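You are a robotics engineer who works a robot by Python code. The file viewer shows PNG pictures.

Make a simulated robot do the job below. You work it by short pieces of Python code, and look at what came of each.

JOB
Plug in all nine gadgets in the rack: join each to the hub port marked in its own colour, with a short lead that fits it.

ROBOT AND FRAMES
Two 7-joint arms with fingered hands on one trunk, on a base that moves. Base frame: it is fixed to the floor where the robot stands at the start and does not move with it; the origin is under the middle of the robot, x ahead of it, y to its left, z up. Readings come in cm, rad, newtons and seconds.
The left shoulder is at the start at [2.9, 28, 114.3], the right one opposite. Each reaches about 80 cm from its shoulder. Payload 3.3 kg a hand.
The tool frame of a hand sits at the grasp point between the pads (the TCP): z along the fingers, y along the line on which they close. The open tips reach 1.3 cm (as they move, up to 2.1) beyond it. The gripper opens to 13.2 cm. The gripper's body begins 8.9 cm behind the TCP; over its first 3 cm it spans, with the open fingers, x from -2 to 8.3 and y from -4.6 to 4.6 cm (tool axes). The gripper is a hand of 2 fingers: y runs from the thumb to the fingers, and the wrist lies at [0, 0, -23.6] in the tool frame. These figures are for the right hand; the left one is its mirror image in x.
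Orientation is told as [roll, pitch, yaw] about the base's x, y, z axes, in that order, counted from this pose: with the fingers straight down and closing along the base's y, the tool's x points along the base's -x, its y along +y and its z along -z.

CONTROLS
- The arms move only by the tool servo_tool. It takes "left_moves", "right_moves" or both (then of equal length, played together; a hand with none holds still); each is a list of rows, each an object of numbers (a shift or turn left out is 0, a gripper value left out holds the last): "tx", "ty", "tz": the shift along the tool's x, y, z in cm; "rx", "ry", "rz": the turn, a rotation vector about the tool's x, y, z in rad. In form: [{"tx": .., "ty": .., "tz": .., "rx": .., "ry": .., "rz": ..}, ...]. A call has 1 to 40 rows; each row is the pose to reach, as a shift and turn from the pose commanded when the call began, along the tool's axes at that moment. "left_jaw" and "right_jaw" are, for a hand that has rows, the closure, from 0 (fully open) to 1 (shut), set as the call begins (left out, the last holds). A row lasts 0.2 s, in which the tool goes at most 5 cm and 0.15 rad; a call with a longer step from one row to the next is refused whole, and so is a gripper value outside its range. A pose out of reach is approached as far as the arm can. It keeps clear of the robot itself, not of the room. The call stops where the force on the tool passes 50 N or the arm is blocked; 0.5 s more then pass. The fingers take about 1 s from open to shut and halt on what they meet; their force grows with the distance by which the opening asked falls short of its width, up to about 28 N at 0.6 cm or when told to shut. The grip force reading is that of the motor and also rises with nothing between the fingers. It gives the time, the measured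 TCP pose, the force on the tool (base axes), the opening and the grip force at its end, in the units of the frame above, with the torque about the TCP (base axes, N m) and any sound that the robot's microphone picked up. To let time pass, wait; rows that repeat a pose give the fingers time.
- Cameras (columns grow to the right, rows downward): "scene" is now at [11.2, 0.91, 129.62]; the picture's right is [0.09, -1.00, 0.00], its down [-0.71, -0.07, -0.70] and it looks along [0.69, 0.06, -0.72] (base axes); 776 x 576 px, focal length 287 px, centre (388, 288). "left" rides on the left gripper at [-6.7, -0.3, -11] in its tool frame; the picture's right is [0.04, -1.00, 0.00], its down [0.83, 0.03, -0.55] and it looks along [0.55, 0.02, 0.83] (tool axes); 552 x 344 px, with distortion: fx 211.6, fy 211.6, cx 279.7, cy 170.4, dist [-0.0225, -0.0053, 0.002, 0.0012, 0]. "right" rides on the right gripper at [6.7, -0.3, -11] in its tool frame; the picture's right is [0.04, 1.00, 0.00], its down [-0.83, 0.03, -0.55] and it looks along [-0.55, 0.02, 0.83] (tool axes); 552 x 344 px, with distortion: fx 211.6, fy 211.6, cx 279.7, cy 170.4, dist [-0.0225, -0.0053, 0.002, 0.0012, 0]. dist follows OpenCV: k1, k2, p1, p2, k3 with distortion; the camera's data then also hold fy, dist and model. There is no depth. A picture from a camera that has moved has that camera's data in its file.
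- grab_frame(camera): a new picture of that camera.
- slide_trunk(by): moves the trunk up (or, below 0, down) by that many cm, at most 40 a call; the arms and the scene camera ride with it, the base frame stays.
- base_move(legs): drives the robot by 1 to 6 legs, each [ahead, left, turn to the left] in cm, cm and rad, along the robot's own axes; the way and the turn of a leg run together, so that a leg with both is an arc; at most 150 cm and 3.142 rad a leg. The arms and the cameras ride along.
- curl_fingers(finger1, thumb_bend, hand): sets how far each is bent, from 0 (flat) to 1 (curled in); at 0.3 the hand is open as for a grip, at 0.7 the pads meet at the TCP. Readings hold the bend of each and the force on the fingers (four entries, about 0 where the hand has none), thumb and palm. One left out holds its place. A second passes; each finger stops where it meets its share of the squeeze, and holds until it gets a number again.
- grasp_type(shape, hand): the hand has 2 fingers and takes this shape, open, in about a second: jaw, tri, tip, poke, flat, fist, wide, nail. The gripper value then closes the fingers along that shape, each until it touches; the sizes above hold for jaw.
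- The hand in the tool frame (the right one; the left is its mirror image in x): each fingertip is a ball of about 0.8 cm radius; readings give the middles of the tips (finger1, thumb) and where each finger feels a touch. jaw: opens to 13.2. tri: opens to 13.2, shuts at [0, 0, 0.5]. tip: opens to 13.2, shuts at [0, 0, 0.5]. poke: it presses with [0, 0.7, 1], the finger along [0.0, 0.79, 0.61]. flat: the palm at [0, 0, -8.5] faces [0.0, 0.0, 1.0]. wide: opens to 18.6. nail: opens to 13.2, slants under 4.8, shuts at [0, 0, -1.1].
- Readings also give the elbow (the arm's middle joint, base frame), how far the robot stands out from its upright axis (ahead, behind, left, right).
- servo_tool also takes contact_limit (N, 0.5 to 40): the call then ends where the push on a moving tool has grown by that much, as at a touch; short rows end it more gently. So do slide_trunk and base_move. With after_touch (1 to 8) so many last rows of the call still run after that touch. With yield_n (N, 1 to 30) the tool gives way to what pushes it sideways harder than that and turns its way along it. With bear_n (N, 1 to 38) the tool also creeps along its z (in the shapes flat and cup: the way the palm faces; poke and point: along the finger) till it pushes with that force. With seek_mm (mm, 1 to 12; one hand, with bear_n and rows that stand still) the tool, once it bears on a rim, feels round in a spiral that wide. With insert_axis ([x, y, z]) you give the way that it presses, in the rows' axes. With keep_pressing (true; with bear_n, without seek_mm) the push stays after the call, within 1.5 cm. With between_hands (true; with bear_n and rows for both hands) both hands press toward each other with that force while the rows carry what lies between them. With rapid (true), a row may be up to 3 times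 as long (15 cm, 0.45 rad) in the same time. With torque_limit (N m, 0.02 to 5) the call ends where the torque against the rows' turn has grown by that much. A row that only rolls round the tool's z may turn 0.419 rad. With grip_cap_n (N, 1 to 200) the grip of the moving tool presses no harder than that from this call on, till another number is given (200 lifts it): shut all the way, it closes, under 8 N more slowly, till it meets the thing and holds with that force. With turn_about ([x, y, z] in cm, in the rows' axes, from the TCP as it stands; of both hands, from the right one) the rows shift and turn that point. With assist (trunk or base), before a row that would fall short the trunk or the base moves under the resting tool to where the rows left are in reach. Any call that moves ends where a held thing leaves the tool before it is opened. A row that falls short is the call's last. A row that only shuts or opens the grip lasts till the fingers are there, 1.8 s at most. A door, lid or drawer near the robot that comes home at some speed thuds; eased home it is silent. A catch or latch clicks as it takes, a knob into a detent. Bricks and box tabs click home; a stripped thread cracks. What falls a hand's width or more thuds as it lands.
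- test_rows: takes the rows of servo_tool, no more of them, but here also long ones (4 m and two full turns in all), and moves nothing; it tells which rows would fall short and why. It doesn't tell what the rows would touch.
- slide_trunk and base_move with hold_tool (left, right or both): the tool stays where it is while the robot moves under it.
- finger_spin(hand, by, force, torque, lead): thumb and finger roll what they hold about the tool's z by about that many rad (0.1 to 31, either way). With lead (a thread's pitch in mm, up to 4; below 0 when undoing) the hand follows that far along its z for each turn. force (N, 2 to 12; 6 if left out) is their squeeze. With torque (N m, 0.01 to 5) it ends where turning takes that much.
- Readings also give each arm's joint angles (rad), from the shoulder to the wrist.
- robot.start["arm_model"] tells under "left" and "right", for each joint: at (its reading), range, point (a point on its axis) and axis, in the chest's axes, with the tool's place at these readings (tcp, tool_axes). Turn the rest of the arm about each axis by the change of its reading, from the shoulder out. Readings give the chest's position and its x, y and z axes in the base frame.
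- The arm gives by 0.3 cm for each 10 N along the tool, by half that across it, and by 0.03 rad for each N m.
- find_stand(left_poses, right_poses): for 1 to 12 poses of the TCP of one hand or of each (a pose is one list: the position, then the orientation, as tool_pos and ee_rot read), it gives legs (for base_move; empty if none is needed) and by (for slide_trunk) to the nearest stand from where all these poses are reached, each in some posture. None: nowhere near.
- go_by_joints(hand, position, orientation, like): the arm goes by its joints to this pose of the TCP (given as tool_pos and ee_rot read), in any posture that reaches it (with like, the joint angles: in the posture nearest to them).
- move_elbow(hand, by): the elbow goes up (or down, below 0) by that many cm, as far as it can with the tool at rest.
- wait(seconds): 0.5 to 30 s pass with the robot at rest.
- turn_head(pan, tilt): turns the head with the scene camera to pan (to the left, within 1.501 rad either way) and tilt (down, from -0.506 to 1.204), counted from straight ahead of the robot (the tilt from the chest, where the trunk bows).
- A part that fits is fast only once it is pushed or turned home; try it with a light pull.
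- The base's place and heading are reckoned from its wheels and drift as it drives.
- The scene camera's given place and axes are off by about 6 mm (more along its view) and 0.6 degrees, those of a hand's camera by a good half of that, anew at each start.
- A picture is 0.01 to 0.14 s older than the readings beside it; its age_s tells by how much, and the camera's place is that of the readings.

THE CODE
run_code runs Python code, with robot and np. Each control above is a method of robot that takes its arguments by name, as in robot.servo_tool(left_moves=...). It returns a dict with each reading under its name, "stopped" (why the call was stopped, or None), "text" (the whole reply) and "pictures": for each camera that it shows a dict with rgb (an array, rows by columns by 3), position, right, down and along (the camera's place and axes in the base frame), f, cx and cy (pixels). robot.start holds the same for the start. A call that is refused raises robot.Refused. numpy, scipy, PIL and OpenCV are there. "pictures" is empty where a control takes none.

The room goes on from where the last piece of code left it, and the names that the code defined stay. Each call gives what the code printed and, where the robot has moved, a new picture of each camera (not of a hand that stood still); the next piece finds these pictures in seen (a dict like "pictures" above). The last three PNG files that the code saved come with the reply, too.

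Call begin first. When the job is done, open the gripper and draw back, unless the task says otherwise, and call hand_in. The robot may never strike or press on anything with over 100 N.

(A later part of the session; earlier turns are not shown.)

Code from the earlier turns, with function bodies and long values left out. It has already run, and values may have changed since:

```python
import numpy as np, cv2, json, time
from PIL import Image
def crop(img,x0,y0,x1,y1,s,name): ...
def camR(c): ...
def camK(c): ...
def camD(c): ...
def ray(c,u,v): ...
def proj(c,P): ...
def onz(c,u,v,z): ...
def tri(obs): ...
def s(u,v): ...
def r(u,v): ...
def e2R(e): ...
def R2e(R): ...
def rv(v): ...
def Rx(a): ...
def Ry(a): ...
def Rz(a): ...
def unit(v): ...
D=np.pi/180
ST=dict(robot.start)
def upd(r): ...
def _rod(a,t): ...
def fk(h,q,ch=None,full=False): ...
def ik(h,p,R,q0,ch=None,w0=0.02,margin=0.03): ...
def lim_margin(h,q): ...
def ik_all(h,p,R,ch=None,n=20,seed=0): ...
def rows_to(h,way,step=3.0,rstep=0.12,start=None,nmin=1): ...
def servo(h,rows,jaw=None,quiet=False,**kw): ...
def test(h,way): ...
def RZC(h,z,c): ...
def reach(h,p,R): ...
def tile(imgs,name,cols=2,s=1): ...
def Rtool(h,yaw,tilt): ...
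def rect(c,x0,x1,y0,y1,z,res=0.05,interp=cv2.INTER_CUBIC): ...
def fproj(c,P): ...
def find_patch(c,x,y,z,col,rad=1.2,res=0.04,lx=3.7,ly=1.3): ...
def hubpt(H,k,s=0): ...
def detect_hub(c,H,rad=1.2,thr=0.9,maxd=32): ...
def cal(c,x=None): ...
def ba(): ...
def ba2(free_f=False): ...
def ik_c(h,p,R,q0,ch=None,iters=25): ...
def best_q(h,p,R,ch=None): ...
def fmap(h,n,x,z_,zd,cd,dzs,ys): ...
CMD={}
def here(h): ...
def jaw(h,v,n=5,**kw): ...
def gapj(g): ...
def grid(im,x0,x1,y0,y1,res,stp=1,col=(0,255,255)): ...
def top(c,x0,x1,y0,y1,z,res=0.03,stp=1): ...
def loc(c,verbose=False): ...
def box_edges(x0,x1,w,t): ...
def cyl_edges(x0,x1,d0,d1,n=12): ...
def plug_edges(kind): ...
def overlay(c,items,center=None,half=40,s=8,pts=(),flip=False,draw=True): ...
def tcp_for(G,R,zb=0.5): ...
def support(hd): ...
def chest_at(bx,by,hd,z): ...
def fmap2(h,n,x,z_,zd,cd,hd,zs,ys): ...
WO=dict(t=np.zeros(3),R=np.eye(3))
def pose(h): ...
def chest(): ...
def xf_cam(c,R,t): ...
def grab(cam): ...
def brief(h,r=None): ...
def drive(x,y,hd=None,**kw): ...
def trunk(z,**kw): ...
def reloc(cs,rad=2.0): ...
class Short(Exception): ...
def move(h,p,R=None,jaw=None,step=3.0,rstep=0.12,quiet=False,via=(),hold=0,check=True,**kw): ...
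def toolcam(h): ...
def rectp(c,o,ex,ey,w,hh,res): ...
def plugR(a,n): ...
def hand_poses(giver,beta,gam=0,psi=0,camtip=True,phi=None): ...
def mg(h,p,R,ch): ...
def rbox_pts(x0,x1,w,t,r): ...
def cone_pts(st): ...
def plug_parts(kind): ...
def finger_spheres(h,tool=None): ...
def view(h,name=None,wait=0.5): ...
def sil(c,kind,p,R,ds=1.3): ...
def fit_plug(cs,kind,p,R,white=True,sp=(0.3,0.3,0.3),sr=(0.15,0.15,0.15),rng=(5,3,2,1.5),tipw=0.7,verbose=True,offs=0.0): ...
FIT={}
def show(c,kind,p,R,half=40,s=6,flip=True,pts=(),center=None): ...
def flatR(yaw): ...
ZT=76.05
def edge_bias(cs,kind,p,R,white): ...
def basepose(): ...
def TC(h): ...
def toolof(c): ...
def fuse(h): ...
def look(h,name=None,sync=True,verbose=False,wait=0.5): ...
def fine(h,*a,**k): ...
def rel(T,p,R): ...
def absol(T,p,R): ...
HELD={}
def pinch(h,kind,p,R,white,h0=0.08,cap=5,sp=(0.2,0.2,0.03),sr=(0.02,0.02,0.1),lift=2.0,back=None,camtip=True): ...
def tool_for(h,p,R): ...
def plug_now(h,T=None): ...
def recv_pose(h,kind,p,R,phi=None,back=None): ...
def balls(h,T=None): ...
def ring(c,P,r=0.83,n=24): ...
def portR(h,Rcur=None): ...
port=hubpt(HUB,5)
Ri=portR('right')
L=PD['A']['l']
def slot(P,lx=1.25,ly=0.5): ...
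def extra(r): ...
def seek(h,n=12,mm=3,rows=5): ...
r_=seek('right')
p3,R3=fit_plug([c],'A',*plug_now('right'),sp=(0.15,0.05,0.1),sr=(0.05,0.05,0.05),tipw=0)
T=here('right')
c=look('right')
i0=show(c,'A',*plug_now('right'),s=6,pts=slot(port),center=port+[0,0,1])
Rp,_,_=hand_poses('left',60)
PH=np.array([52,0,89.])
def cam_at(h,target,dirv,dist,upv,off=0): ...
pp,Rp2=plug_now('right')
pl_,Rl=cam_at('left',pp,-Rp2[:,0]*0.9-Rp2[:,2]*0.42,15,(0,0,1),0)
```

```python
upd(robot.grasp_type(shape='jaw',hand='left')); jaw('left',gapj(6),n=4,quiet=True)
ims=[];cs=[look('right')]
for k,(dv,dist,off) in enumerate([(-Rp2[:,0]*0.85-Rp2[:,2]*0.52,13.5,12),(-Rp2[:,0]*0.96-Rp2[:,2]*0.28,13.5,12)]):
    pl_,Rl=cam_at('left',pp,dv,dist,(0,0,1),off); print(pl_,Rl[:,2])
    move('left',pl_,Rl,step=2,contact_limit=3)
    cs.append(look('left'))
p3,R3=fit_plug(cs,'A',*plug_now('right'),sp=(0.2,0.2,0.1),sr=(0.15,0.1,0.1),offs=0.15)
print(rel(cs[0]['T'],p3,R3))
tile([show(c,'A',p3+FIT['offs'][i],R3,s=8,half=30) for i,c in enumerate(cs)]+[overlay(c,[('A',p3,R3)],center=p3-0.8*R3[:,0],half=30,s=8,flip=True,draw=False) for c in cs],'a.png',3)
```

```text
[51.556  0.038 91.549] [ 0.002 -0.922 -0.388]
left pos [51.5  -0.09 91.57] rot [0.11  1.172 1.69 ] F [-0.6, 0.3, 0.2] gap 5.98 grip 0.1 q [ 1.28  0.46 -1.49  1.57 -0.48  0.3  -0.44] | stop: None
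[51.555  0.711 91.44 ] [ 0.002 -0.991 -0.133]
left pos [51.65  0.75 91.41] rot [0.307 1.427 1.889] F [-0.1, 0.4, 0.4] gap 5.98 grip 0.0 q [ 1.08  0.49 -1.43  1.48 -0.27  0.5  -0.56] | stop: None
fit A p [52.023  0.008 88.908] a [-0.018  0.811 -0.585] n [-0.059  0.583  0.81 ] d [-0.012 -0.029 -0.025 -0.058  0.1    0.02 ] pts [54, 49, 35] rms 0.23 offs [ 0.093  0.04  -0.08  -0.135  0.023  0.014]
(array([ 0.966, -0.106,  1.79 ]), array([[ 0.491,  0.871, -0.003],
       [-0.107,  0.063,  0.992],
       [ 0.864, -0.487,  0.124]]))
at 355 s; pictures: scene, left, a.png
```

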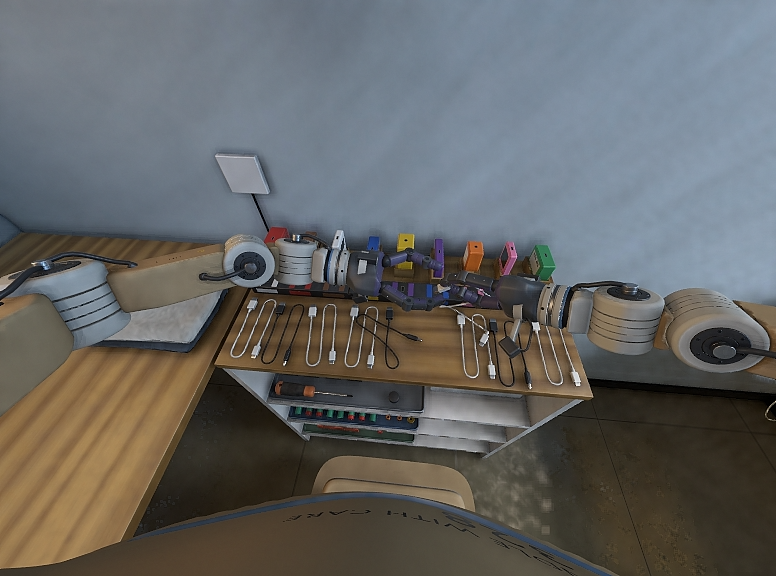

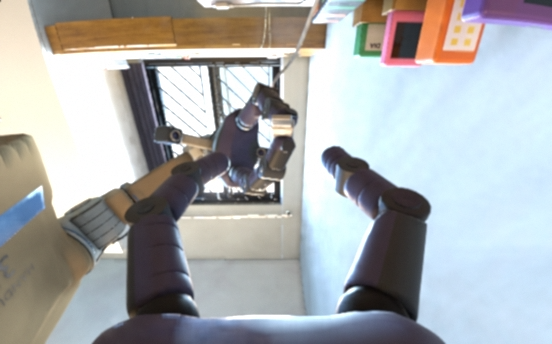

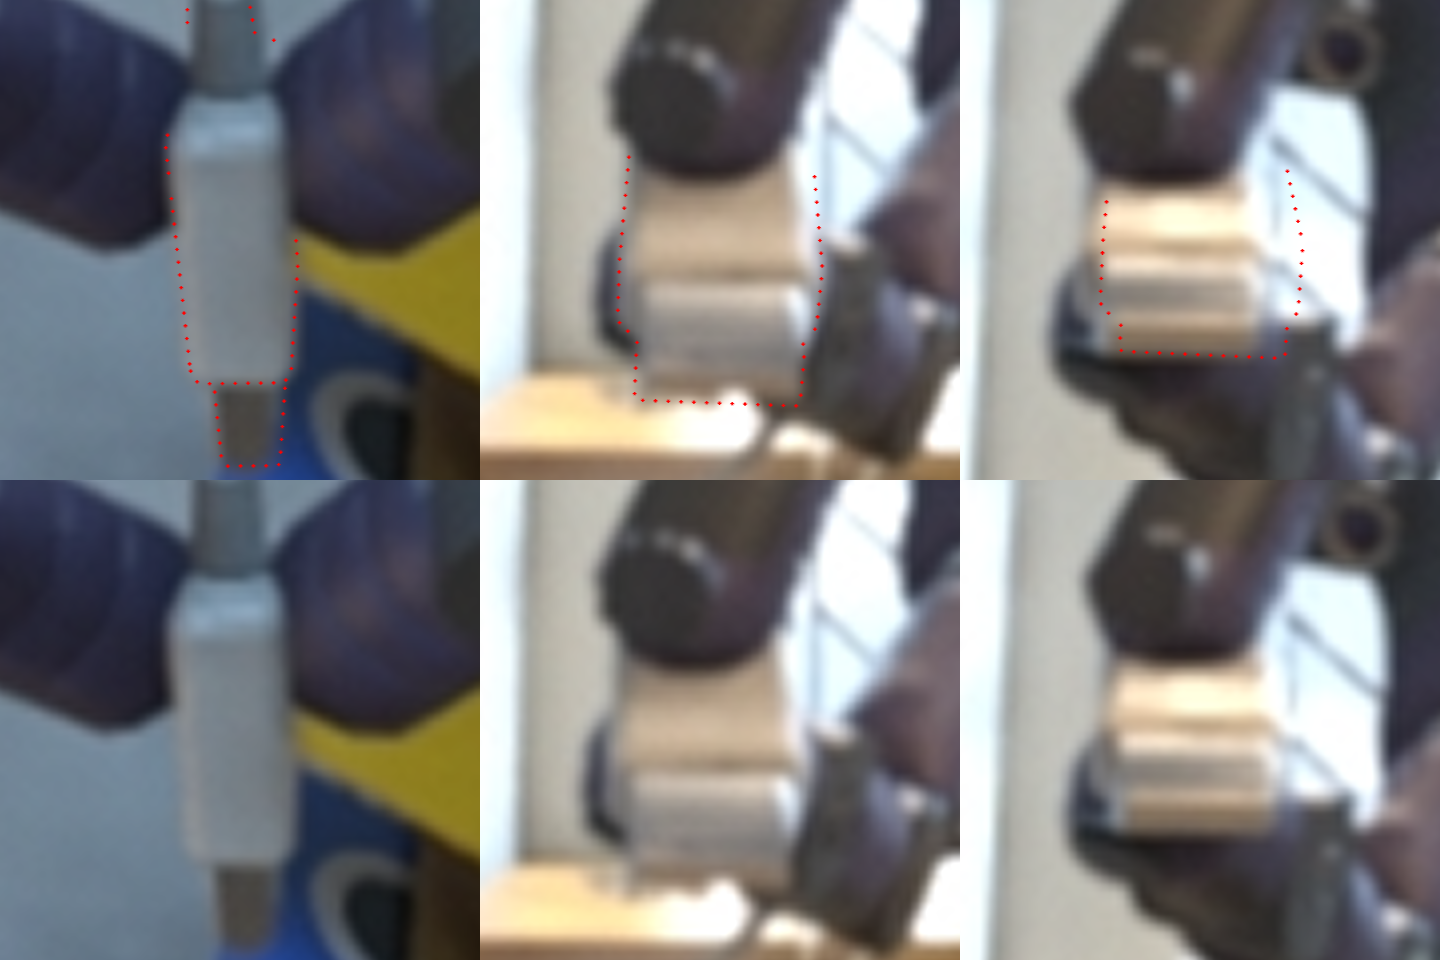

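```python
ims=[]
for cap in (3,6,12,28):
    jaw('right',1.0,n=6,grip_cap_n=cap,quiet=True)
    c=look('right',wait=0); cl=look('left',wait=0)
    print(cap,ST['right_finger_gap'],ST['right_gripper_force'],ST['right_fingertips'],ST['right_finger forces'],ST['right_bend'],[ (k,v_) for k,v_ in ST.items() if 'touch' in k])
    p3,R3=plug_now('right')
    ims.append(overlay(c,[('A',p3,R3)],center=p3-1.2*R3[:,0],half=30,s=6,flip=True,draw=False))
tile(ims,'a.png',4)
print(ST['text'])
```

```text
3 0.12 3.2 [[-0.06, 0.99, 0.58], [0.02, -1.09, 0.54]] [4.6, 0.0, 0.0, 0.1, 4.7, 0.0] [0.69, 0.69] [('right_touch', [[0.0, 0.44, 0.65], [0.04, -0.36, 0.49]]), ('left_touch', [[0.04, 0.7, -0.97], [0.04, -0.81, -1.0]]), ('the right tool went since the first touch', [0.23, 0.06, -0.27])]
6 0.12 6.0 [[-0.01, 0.94, 0.62], [-0.02, -1.08, 0.51]] [6.5, 0.0, 0.1, 0.1, 6.6, 0.0] [0.69, 0.69] [('right_touch', [[-0.05, 0.43, 0.57], [0.03, -0.35, 0.55]]), ('left_touch', [[0.04, 0.7, -0.97], [0.04, -0.81, -1.0]]), ('the right tool went since the first touch', [0.23, 0.06, -0.27])]
12 0.16 12.1 [[-0.01, 0.94, 0.62], [0.02, -1.05, 0.39]] [11.8, 0.1, 0.1, 0.0, 11.8, 0.1] [0.69, 0.69] [('right_touch', [[-0.05, 0.39, 0.5], [0.04, -0.44, 0.54]]), ('left_touch', [[0.04, 0.7, -0.97], [0.04, -0.81, -1.0]]), ('the right tool went since the first touch', [0.23, 0.06, -0.27])]
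28 0.16 28.0 [[-0.01, 0.94, 0.62], [0.05, -0.87, 0.39]] [26.3, 0.0, 0.0, 0.0, 26.5, 0.0] [0.69, 0.69] [('right_touch', [[0.02, 0.4, 0.46], [0.03, -0.39, 0.4]]), ('left_touch', [[0.04, 0.7, -0.97], [0.04, -0.81, -1.0]]), ('the right tool went since the first touch', [0.23, 0.06, -0.27])]
clock: 360.9
left_tool_pos: [51.71, 0.77, 91.38]
left_ee_rot: [0.306, 1.424, 1.888]
left_wrist_force: [0.8, 0.8, -0.3]
left_mean force: [-0.06, 0.19, 0.0]
left_moment: [-0.03, 0.0, 0.02]
left_finger_gap: 5.98
left_gripper_force: 0.0
left_shape: jaw
left_bend: [0.52, 0.52]
left_finger forces: [0.1, 0.1, 0.1, 0.1, 0.0, 0.0]
left_fingertips: [[-0.06, 3.79, 0.5], [0.03, -3.86, 0.51]]
left_joint angles: [1.084, 0.494, -1.433, 1.482, -0.274, 0.497, -0.565]
left_elbow: [35.72, 45.07, 102.01]
right_tool_pos: [51.98, -1.87, 89.93]
right_ee_rot: [1.15, -0.327, -0.385]
right_wrist_force: [-0.9, -0.2, -0.3]
right_mean force: [-0.02, -0.08, 0.08]
right_moment: [0.0, 0.03, 0.01]
right_finger_gap: 0.16
right_gripper_force: 28.0
right_shape: jaw
right_bend: [0.69, 0.69]
right_finger forces: [26.3, 0.0, 0.0, 0.0, 26.5, 0.0]
right_fingertips: [[-0.01, 0.94, 0.62], [0.05, -0.87, 0.39]]
right_touch: [[0.02, 0.4, 0.46], [0.03, -0.39, 0.4]]
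right_joint angles: [1.227, 0.925, -1.691, 2.089, -0.073, -0.218, 0.857]
right_elbow: [29.74, -44.05, 107.46]
right joints allow a turn about the tool's z of: [2.094, -4.014]
trunk travel left (down, up): [-43.3, 32.8]
robot x, y, heading: [8.94, 5.4, -0.0]
stands out: [49.7, 29.8, 46.1, 55.9]
chest position: [10.27, 5.56, 115.15]
chest axes: [[0.9991, -0.0053, -0.0429], [0.0054, 1.0, 0.0005], [0.0429, -0.0008, 0.9991]]
head pan, tilt: [0.099, 0.901]
at 361 s; pictures: scene, a.png
```

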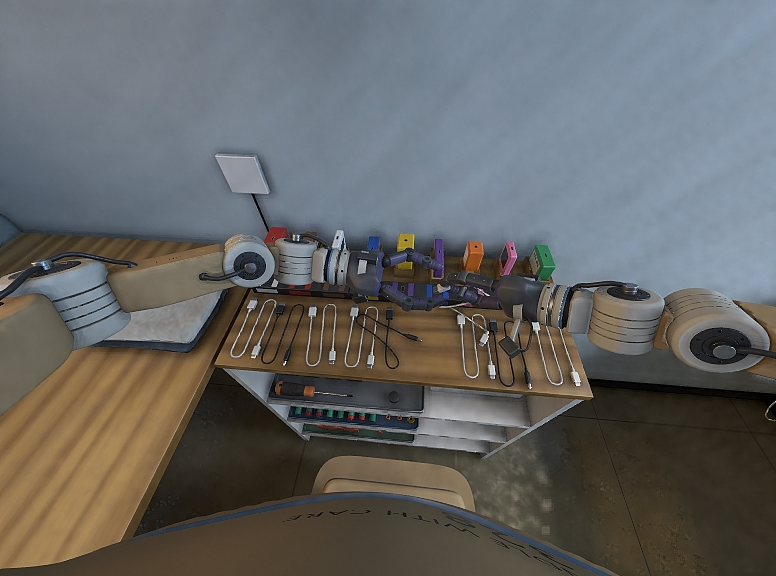

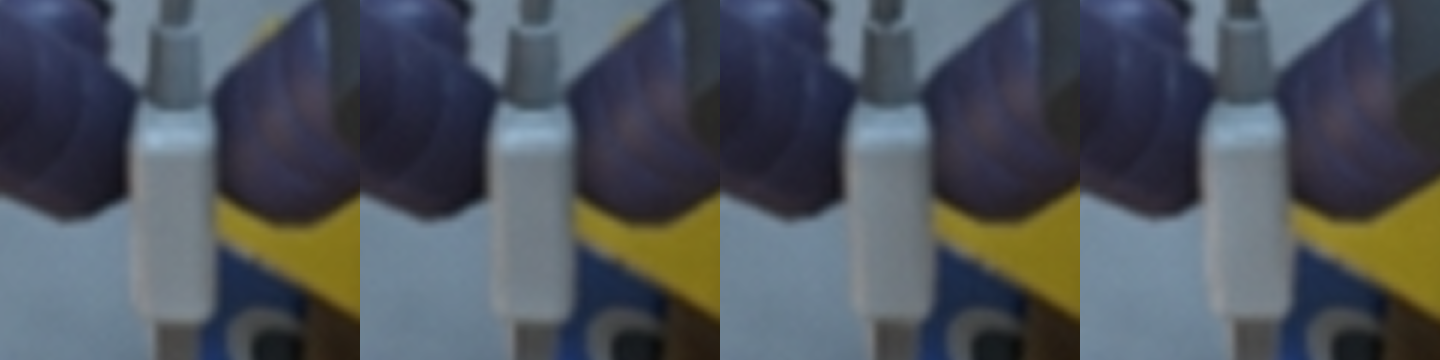

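```python
def upd(r):
    for k in [k for k in ST if 'touch' in k or 'mean' in k]: ST.pop(k)
    for k,v in r.items():
        if k!='pictures': ST[k]=v
    return r
LOCSIG=0.12
HELD['right']=('A',*rel(cs[0]['T'],p3,R3),True)
TL=here('left'); move('left',(52,12,86),Rtool('left',-80,35),via=[(TL[0]+[0,8,1],TL[1])],step=2.5,jaw=gapj(3))
move('right',*tool_for('right',port+[0,0,L+0.7],Ri),via=[tool_for('right',port+[-3,0,7],Ri)],step=1.5,rstep=0.1)
def refit(h,c,sp=(0.06,0.04,0.1),sr=(0.05,0.08,0.02),tipw=0.7,upd_=True,verbose=True):
    kind,_,_,wh=HELD[h]; p,R=fit_plug([c],kind,*plug_now(h,c['T']),wh,sp=sp,sr=sr,tipw=tipw,verbose=verbose)
    if upd_: HELD[h]=(kind,*rel(c['T'],p,R),wh)
    return p,R
ims=[]
for it in range(2):
    c=look('right'); p3,R3=refit('right',c); print('tip-port',p3+L*R3[:,0]-port)
    fine('right',*tool_for('right',port+[0,0,L+0.4],Ri),step=0.2,rstep=0.03,quiet=True)
ims.append(show(c,'A',p3,R3,s=8,half=30,pts=slot(port),center=port+[0,0,1]))
for dy in(0.7,0):
    fine('right',*tool_for('right',port+[0,dy,L+0.3],Ri),step=0.2,quiet=True)
    fine('right',*tool_for('right',port+[0,dy,L-0.6],Ri),step=0.05,contact_limit=2.5)
    c=look('right'); p3,R3=refit('right',c,upd_=False,tipw=0); print('tip-port',p3+L*R3[:,0]-port,ST.get('right_mean force'))
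    ims.append(show(c,'A',p3,R3,s=8,half=30,pts=slot(port),center=port+[0,0,1]))
    if dy: fine('right',*tool_for('right',port+[0,dy,L+0.3],Ri),step=0.2,quiet=True)
tile(ims,'a.png',3)
```

```text
left pos [52.15 12.12 85.9 ] rot [0.002 0.617 1.741] F [-0.1, -0.6, -0.1] gap 3.01 grip 0.0 q [ 1.53  0.56 -1.61  1.72 -0.89  0.07 -0.24] | stop: None
right pos [59.34 -1.37 82.33] rot [ 0.006 -0.489  0.115] F [0.0, 0.0, -0.2] gap 0.16 grip 28.1 q [ 1.7   0.06 -1.93  1.5  -1.09 -0.36  1.3 ] | stop: None
fit A p [59.403 -1.255 80.257] a [ 0.003 -0.055 -0.998] n [-0.02   0.998 -0.055] d [ 0.031  0.016  0.02  -0.021  0.053  0.   ] pts [73] rms 0.29 offs 
tip-port [-0.116 -0.032  0.759]
fit A p [59.457 -1.242 79.895] a [-0.002 -0.004 -1.   ] n [-0.011  1.    -0.004] d [ 0.003  0.005 -0.002 -0.007  0.005  0.005] pts [68] rms 0.31 offs 
tip-port [-0.066  0.027  0.396]
right pos [59.78 -0.92 81.77] rot [ 0.078 -0.493  0.053] F [0.7, -0.2, 1.1] gap 0.17 grip 27.8 q [ 1.67  0.09 -1.92  1.5  -1.04 -0.38  1.3 ] | stop: stopped in row 8 (right hand): the force on the tool changed by as much as was asked; the commanded pose now lies on the row's line, as far along as the tool got
fit A p [59.677 -0.687 79.597] a [-0.002 -0.002 -1.   ] n [-0.012  1.    -0.002] d [-0.008 -0.001 -0.004 -0.015  0.006  0.   ] pts [54] rms 0.27 offs 
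tip-port [0.154 0.583 0.098] [-0.05, -0.4, 1.28]
right pos [59.48 -1.41 81.66] rot [ 0.07  -0.493  0.057] F [0.0, 0.6, 1.8] gap 0.17 grip 28.1 q [ 1.67  0.1  -1.92  1.52 -1.05 -0.39  1.3 ] | stop: stopped in row 10 (right hand): the force on the tool changed by as much as was asked; the commanded pose now lies on the row's line, as far along as the tool got
fit A p [59.47  -1.278 79.5  ] a [-0.004  0.011 -1.   ] n [0.011 1.    0.011] d [-0.006  0.002  0.02   0.008 -0.017  0.001] pts [55] rms 0.21 offs 
tip-port [-0.055  0.005  0.   ] [0.36, 1.06, 2.09]
at 379 s; pictures: scene, right, left, a.png
```

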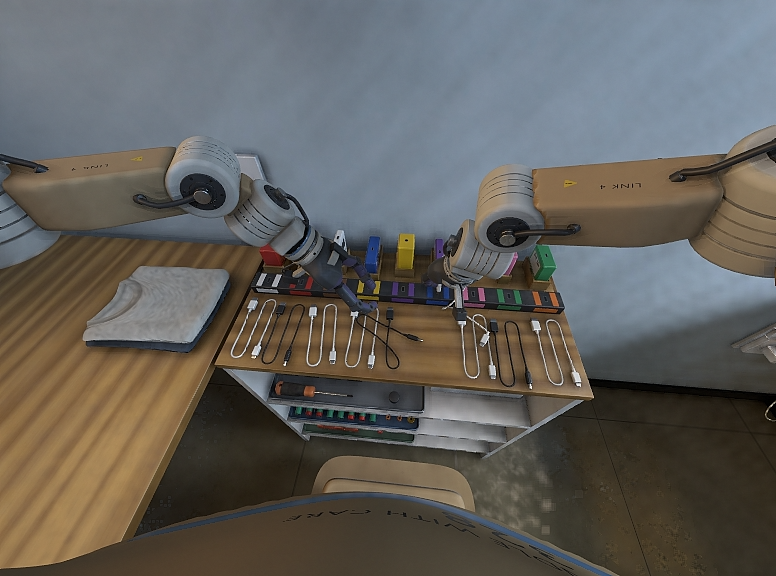

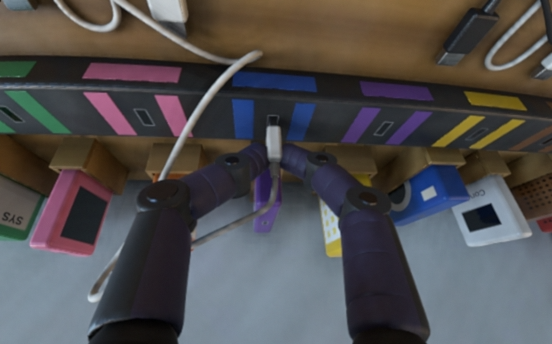

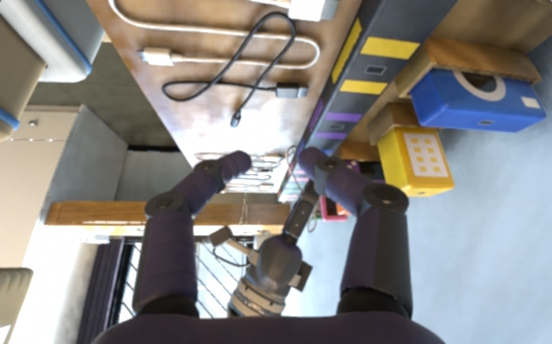

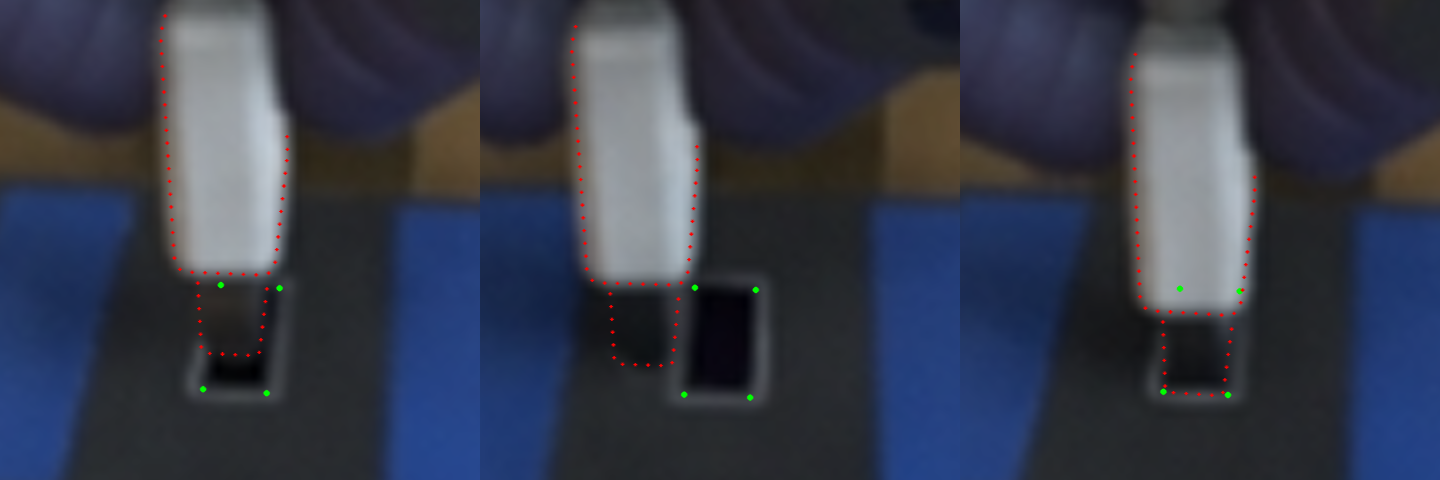

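```python
ims=[]
for lim in(5,5,6):
    T=here('right')
    r_=fine('right',T[0]+[0,0,-1.0],None,step=0.08,contact_limit=lim,check=False); print(extra(r_))
    c=look('right'); p3,R3=refit('right',c,upd_=False,tipw=0,sp=(0.15,0.05,0.1),verbose=False); print('front-port',p3-port,R3[:,0],ST.get('right_mean force'),ST['right_moment'],ST.get('right_touch'))
    ims.append(show(c,'A',p3,R3,s=8,half=30,pts=slot(port),center=port+[0,0,1]))
    if p3[2]-port[2]<0.15: break
tile(ims,'a.png',3)
```

```text
right pos [59.61 -1.4  81.43] rot [ 0.067 -0.494  0.056] F [0.0, -1.1, -0.5] gap 0.19 grip 27.8 q [ 1.66  0.1  -1.92  1.51 -1.05 -0.4   1.3 ] | stop: stopped in row 6 (right hand): the force on the tool changed by as much as was asked; the commanded pose now lies on the row's line, as far along as the tool got
["stopped in row 6 (right hand): the force on the tool changed by as much as was asked; the commanded pose now lies on the row's line, as far along as the tool got"]
front-port [0.007 0.016 0.776] [-0.001 -0.004 -1.   ] [-0.11, -0.3, -0.74] [-0.02, 0.01, -0.01] [[-0.02, 0.48, 0.55], [0.01, -0.26, 0.36]]
right pos [59.71 -1.45 81.38] rot [ 0.069 -0.496  0.056] F [0.1, 0.0, 0.3] gap 0.2 grip 27.8 q [ 1.66  0.1  -1.92  1.51 -1.04 -0.4   1.3 ] | stop: stopped in row 7 (right hand): the force on the tool changed by as much as was asked; the commanded pose now lies on the row's line, as far along as the tool got
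["stopped in row 7 (right hand): the force on the tool changed by as much as was asked; the commanded pose now lies on the row's line, as far along as the tool got"]
front-port [0.059 0.001 0.711] [-0.003  0.009 -1.   ] [0.02, 0.96, 1.89] [0.02, 0.02, -0.02] [[-0.02, 0.48, 0.48], [-0.02, -0.26, 0.4]]
right pos [59.7  -1.46 81.36] rot [ 0.067 -0.498  0.057] F [-0.3, 1.0, 2.5] gap 0.2 grip 28.0 q [ 1.66  0.1  -1.92  1.51 -1.04 -0.41  1.3 ] | stop: stopped in row 7 (right hand): the force on the tool changed by as much as was asked; the commanded pose now lies on the row's line, as far along as the tool got
["stopped in row 7 (right hand): the force on the tool changed by as much as was asked; the commanded pose now lies on the row's line, as far along as the tool got"]
front-port [0.052 0.008 0.703] [ 0.002  0.006 -1.   ] [-0.01, 0.54, 2.47] [0.03, -0.01, -0.01] [[0.08, 0.48, 0.5], [0.01, -0.27, 0.39]]
at 386 s; pictures: scene, a.png
```

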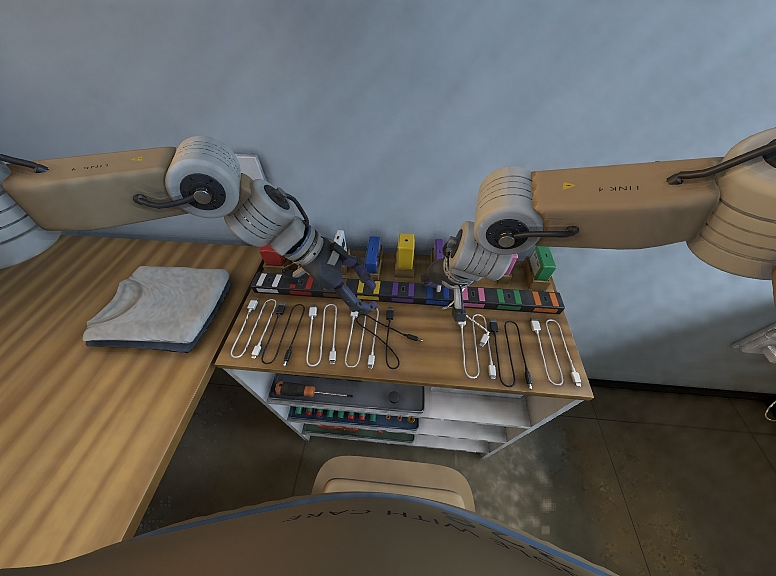

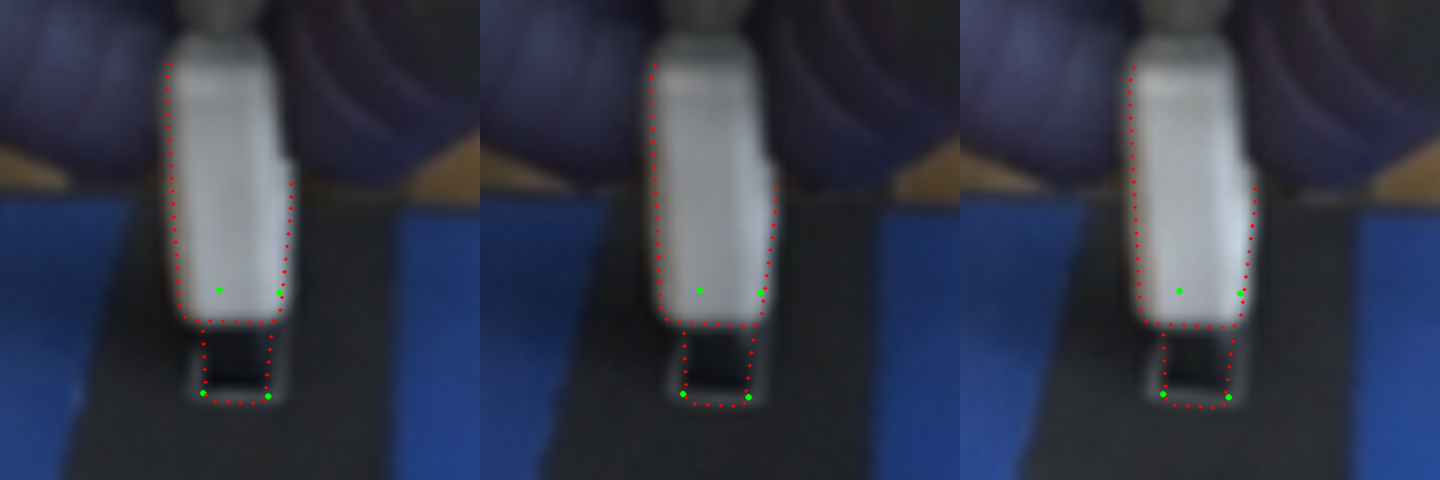

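```python
ims=[]
for lim in(15,):
    T=here('right')
    r_=fine('right',T[0]+[0,0,-1.3],None,step=0.08,contact_limit=lim,check=False); print(extra(r_))
    c=look('right'); p3,R3=refit('right',c,upd_=False,tipw=0,sp=(0.15,0.05,0.1),verbose=False); print('front-port',p3-port,R3[:,0],ST.get('right_mean force'),ST['right_moment'],ST.get('right_touch'))
    ims.append(show(c,'A',p3,R3,s=8,half=30,pts=slot(port),center=port+[0,0,1]))
cl=look('left'); ims.append(show(cl,'A',p3,R3,s=8,half=30,pts=slot(port),center=port+[0,0,1]))
tile(ims,'a.png',3)
```

```text
right pos [59.71 -1.5  80.74] rot [ 0.071 -0.506  0.052] F [-1.0, -0.3, 13.5] gap 0.22 grip 28.1 q [ 1.64  0.1  -1.92  1.5  -1.02 -0.42  1.28] | stop: None
['heard: snap']
front-port [ 0.108 -0.012  0.106] [ 0.005 -0.001 -1.   ] [-0.6, -0.32, 14.48] [-0.01, 0.02, -0.01] [[0.0, 0.48, 0.5], [-0.02, -0.17, 0.48]]
at 391 s; pictures: scene, right, a.png
```

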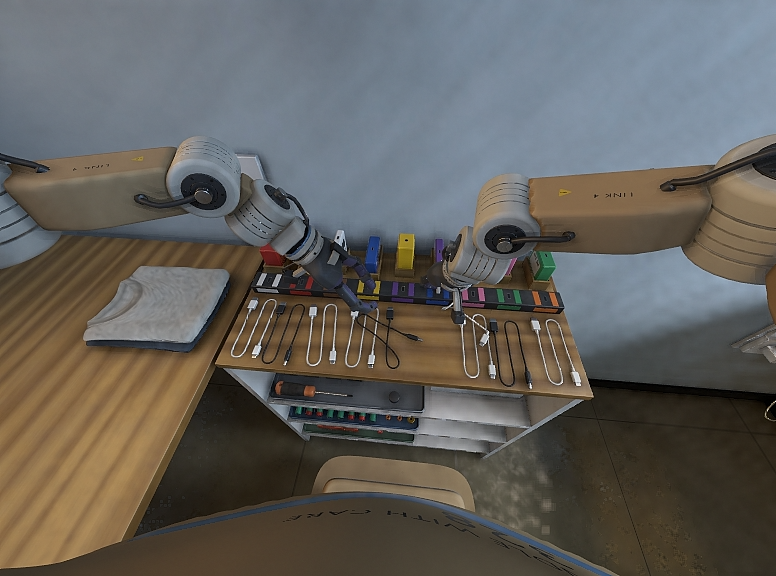

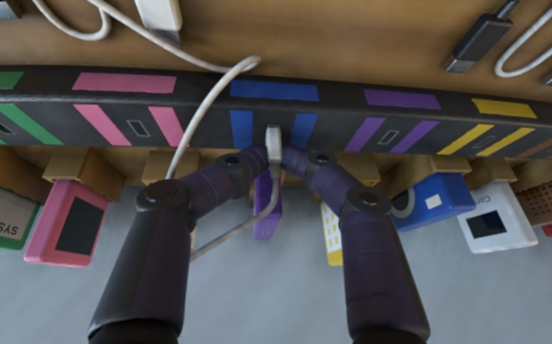

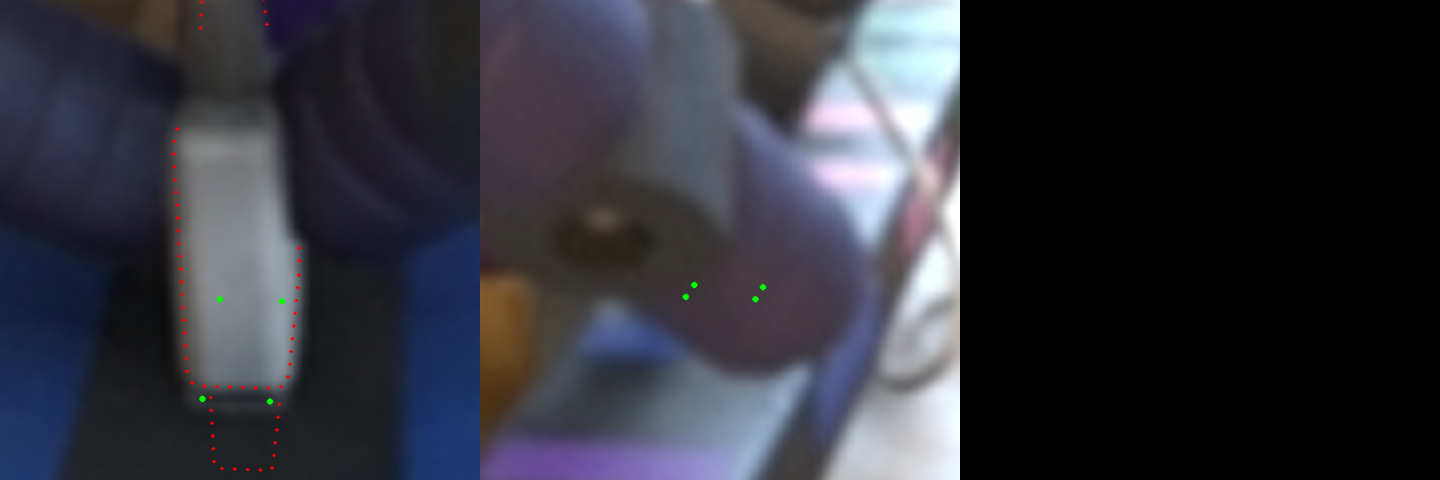

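```python
T=here('right')
r_=fine('right',T[0]+[0,0,-0.2],None,step=0.07,check=False); print(extra(r_))
c=look('right'); p3,R3=refit('right',c,upd_=False,tipw=0,sp=(0.15,0.05,0.1),verbose=False); print('front-port',p3-port,ST.get('right_mean force'))
i0=show(c,'A',p3,R3,s=8,half=30,pts=slot(port),center=port+[0,0,1])
T=here('right')
r_=fine('right',T[0]+[0,0,0.55],None,step=0.1,check=False); print(extra(r_))
c=look('right'); p3,R3=refit('right',c,upd_=False,tipw=0,sp=(0.15,0.05,0.1),verbose=False); print('front-port',p3-port,ST.get('right_mean force'))
i1=show(c,'A',p3,R3,s=8,half=30,pts=slot(port),center=port+[0,0,1])
tile([i0,i1],'a.png',2)
```

```text
right pos [59.59 -1.44 80.66] rot [ 0.07  -0.508  0.05 ] F [-1.7, -1.0, 20.0] gap 0.31 grip 28.0 q [ 1.64  0.1  -1.92  1.5  -1.02 -0.43  1.28] | stop: None
[]
front-port [ 0.095 -0.002  0.056] [-1.71, -1.67, 19.63]
right pos [59.71 -1.47 80.64] rot [ 0.069 -0.502  0.055] F [-2.1, -0.9, 8.3] gap 0.25 grip 28.0 q [ 1.64  0.1  -1.92  1.5  -1.03 -0.42  1.28] | stop: None
[]
front-port [ 0.053 -0.006  0.058] [-1.82, -1.07, 8.71]
at 395 s; pictures: scene, a.png
```

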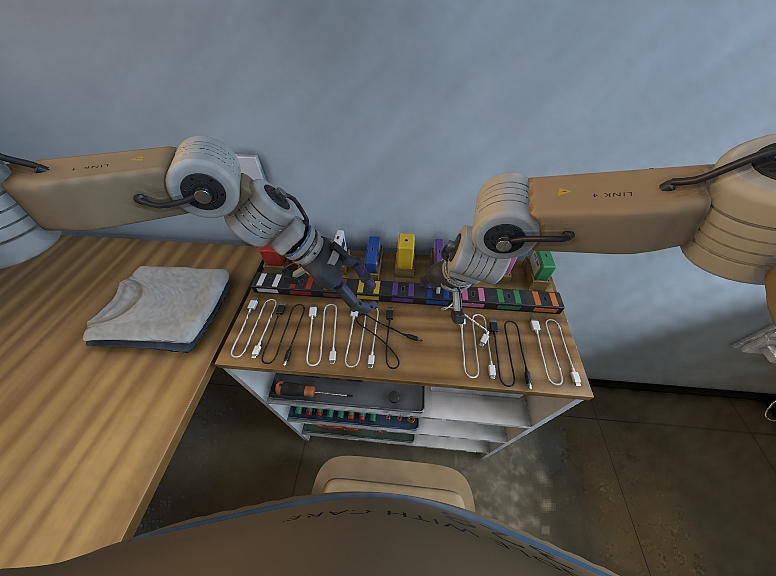

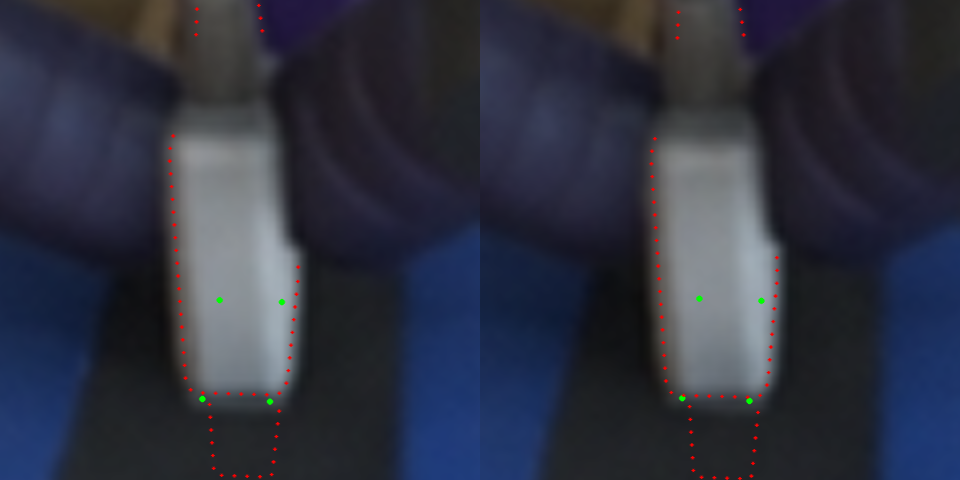

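```python
def meanF(h,t=0.6):
    upd(robot.wait(seconds=t)); return WO['R']@np.array(ST.get(h+'_mean force',ST[h+'_wrist_force']))
def unload(h,target=0.0,tol=1.0):
    for i in range(4):
        F=meanF(h); e=F[2]-target
        if abs(e)<tol: break
        T=here(h); fine(h,T[0]+[F[0]*0.015,F[1]*0.015,e/22],None,step=0.2,check=False,quiet=True)
    return F
print(unload('right',-3,0.8))
c=look('right'); p3,R3=refit('right',c,upd_=False,tipw=0,sp=(0.15,0.05,0.1),verbose=False); print('front-port',p3-port)
print(unload('right',0.5))
jaw('right',gapj(2.4),n=4); HELD.pop('right')
T=here('right'); move('right',T[0]-2.5*T[1][:,2]+[-1,0,0],None,step=0.8,contact_limit=3)
c=look('right'); i0=show(c,'A',port,Ri,s=6,half=45)
T=here('right'); move('right',T[0]+[-5,0,9],None,step=1.5,contact_limit=3)
c=look('right'); i1=show(c,'A',port,Ri,s=6,half=45)
tile([i0,i1],'a.png',2)
```

```text
[ 0.999  0.42  -3.5  ]
front-port [-0.011 -0.021  0.083]
[-0.902  1.148  0.209]
right pos [59.65 -1.43 80.84] rot [ 0.068 -0.498  0.055] F [0.2, 0.4, -0.8] gap 2.45 grip 0.1 q [ 1.64  0.1  -1.92  1.5  -1.04 -0.42  1.29] | stop: None
right pos [57.46 -1.91 82.71] rot [ 0.068 -0.501  0.055] F [0.3, 0.6, 0.3] gap 2.44 grip 0.1 q [ 1.68  0.14 -1.88  1.65 -1.13 -0.44  1.4 ] | stop: None
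right pos [52.23 -1.86 91.89] rot [ 0.067 -0.499  0.056] F [1.3, 0.4, 0.9] gap 2.43 grip 0.0 q [ 1.99  0.13 -1.84  1.97 -1.26 -0.24  1.76] | stop: None
at 408 s; pictures: scene, right, a.png
```

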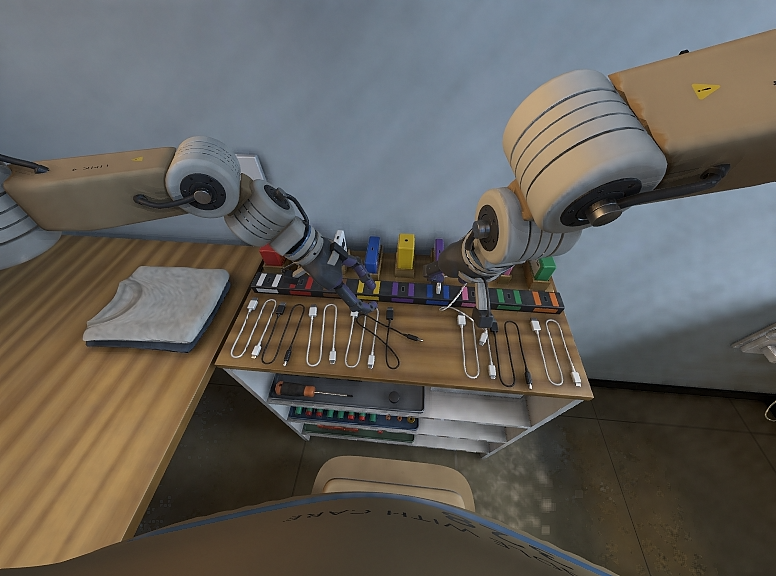

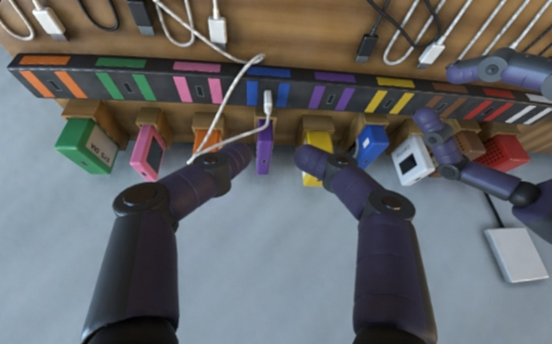

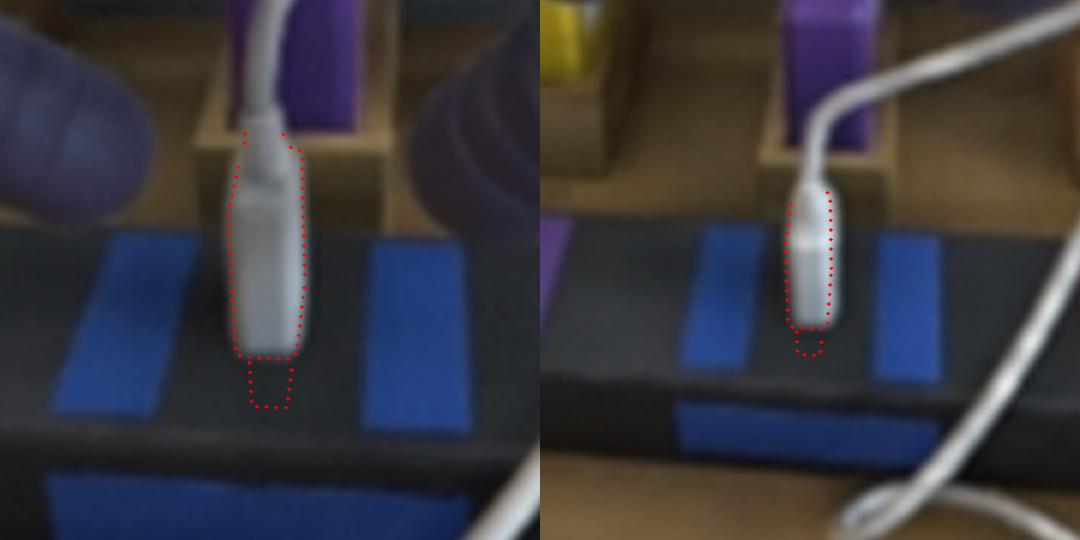

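```python
T=here('right'); move('right',(50,-3,98),Rtool('right',0,10),step=1.5,contact_limit=3)
c1=look('right','s1')
move('right',(48,-16,96),Rtool('right',20,0),step=2.5,jaw=0)
c2=look('right','s2')
def scene_crop(y0=-30,y1=42,s=4):
    c=grab('scene'); uv=fproj(c,np.array([[x,y,z] for x in(39,72) for y in(y0,y1) for z in(76,88)])); a=np.maximum(uv.min(0).astype(int),0); b=uv.max(0).astype(int)
    return cv2.resize(c['rgb'][a[1]:b[1],a[0]:b[0]],None,fx=s,fy=s,interpolation=cv2.INTER_CUBIC)
tile([top(c1,39,63,-20,18,76.5,0.04,2),top(c2,39,63,-25,13,76.5,0.04,2)],'a.png',1)
```

```text
right pos [50.31 -2.94 98.  ] rot [ 0.    -0.173  0.   ] F [0.0, 0.4, 0.7] gap 2.43 grip 0.1 q [ 2.24  0.07 -1.91  1.67 -1.22  0.42  1.59] | stop: None
right pos [ 47.98 -16.07  95.97] rot [ 0.005 -0.001  0.348] F [0.4, 0.5, -0.1] gap 13.15 grip 0.1 q [ 2.26  0.43 -2.08  1.85 -1.2   0.5   1.01] | stop: None
at 415 s; pictures: scene, right, a.png
```

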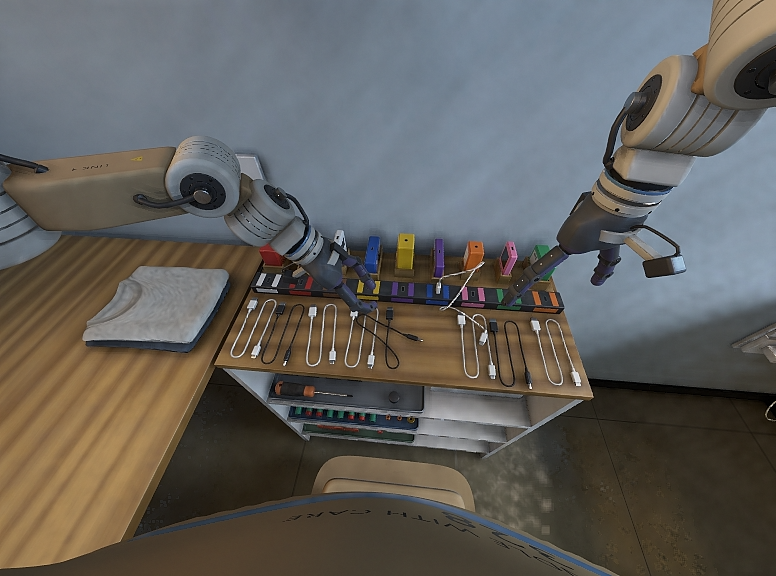

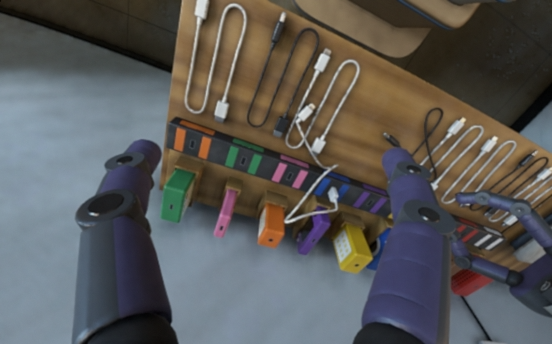

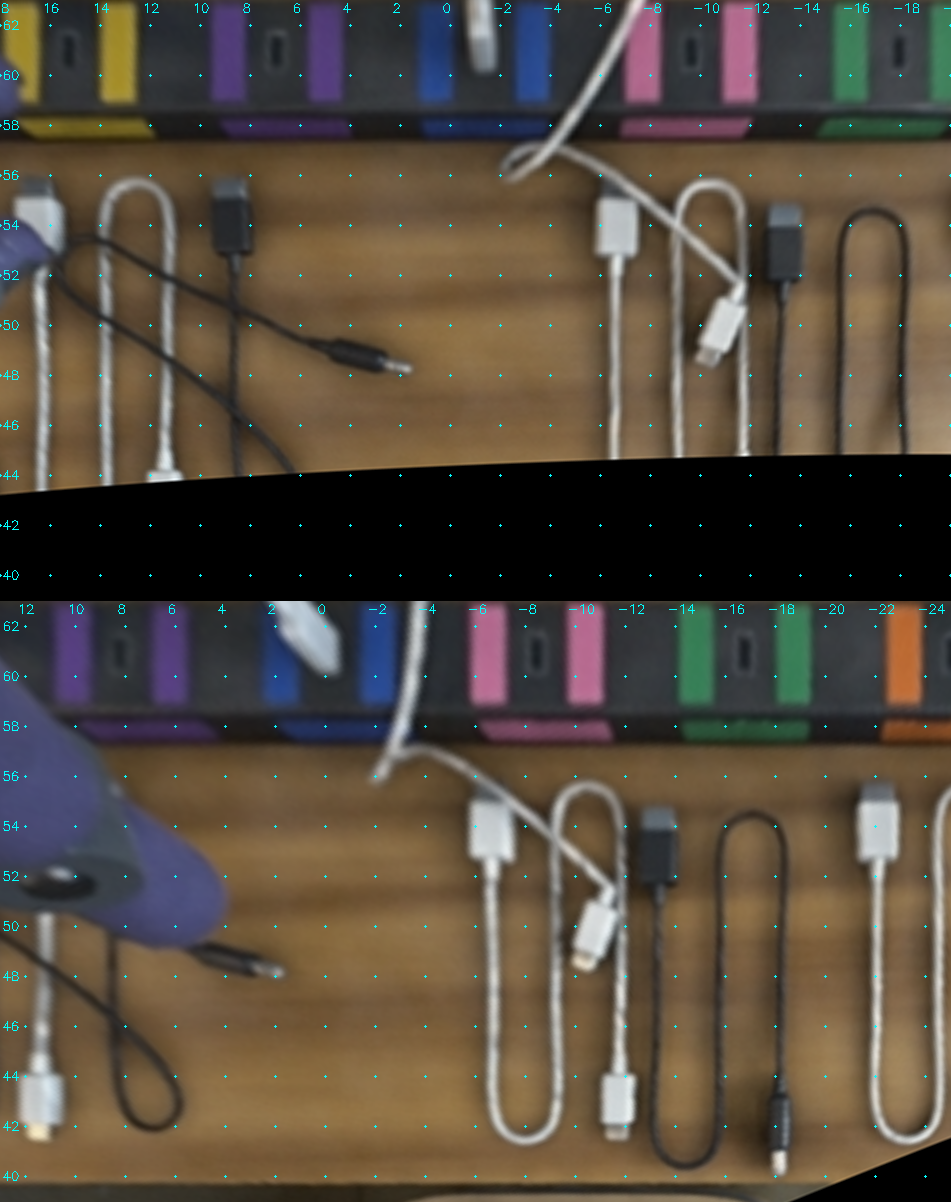

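```python
move('left',(46,16,97),Rtool('left',-20,5),step=3)
move('right',(46,-24,98),Rtool('right',20,10),step=3)
upd(robot.grasp_type(shape='nail',hand='left'))
drive(9.0,-19.5)
cs=[view('left')]
Rg=Rtool('left',-20,0)
move('left',(48,-10,88),Rg,step=3,jaw=gapj(1.8)); cs.append(view('left'))
reloc(cs)
move('left',(48.5,-10.2,80),Rg,step=2,contact_limit=3)
c=look('left',verbose=True)
pp,Rp=fit_plug([c,loc(cs[1])],'C',(49.05,-10.25,ZT+0.4),flatR(158)@Ry(0.1),sp=(0.3,0.3,0.2),sr=(0.15,0.15,0.15),offs=0.1)
tile([show(c,'C',pp,Rp),show(loc(cs[1]),'C',pp,Rp),top(c,46,54,-15,-5,76.5,0.0167)],'a.png',3)
```

```text
left pos [45.94 15.9  97.17] rot [0.002 0.084 2.798] F [-1.2, -0.6, 0.2] gap 3.01 grip 0.0 q [ 2.19  0.2  -1.81  1.85 -1.27  0.43  1.33] | stop: None
right pos [ 45.76 -24.08  98.  ] rot [ 0.    -0.17   0.347] F [0.5, 0.4, -0.3] gap 13.15 grip 0.1 q [ 2.42  0.82 -2.09  2.15 -1.26  0.36  0.94] | stop: None
base [  9.14  -19.603  -0.005] None
left pos [47.88 -9.91 87.91] rot [-0.005 -0.005  2.794] F [0.0, 0.5, -0.7] gap 6.96 grip 0.2 q [ 2.    0.08 -2.    1.66 -1.15  0.36  1.23] | stop: None
reloc [8, 10] [-0.189  0.07  -0.036  0.004 -0.     0.   ] rms 0.22
reloc [7, 10] [ 0.003  0.001 -0.004  0.    -0.     0.   ] rms 0.19
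left pos [ 48.3  -10.33  79.87] rot [ 0.003 -0.003  2.791] F [-0.1, 0.7, 0.0] gap 1.81 grip 0.0 q [ 1.81  0.03 -2.09  1.54 -1.06  0.22  1.16] | stop: None
loc 4 [ 0.133  0.001 -0.114  0.     0.    -0.   ]
fit C p [ 48.824 -10.215  76.698] a [-0.872  0.38  -0.309] n [-0.205  0.29   0.935] d [ 0.197  0.052  0.269  0.19   0.211 -0.046] pts [72, 50] rms 0.34 offs [ 0.176 -0.007  0.1  ]
at 433 s; pictures: scene, right, left, a.png
```

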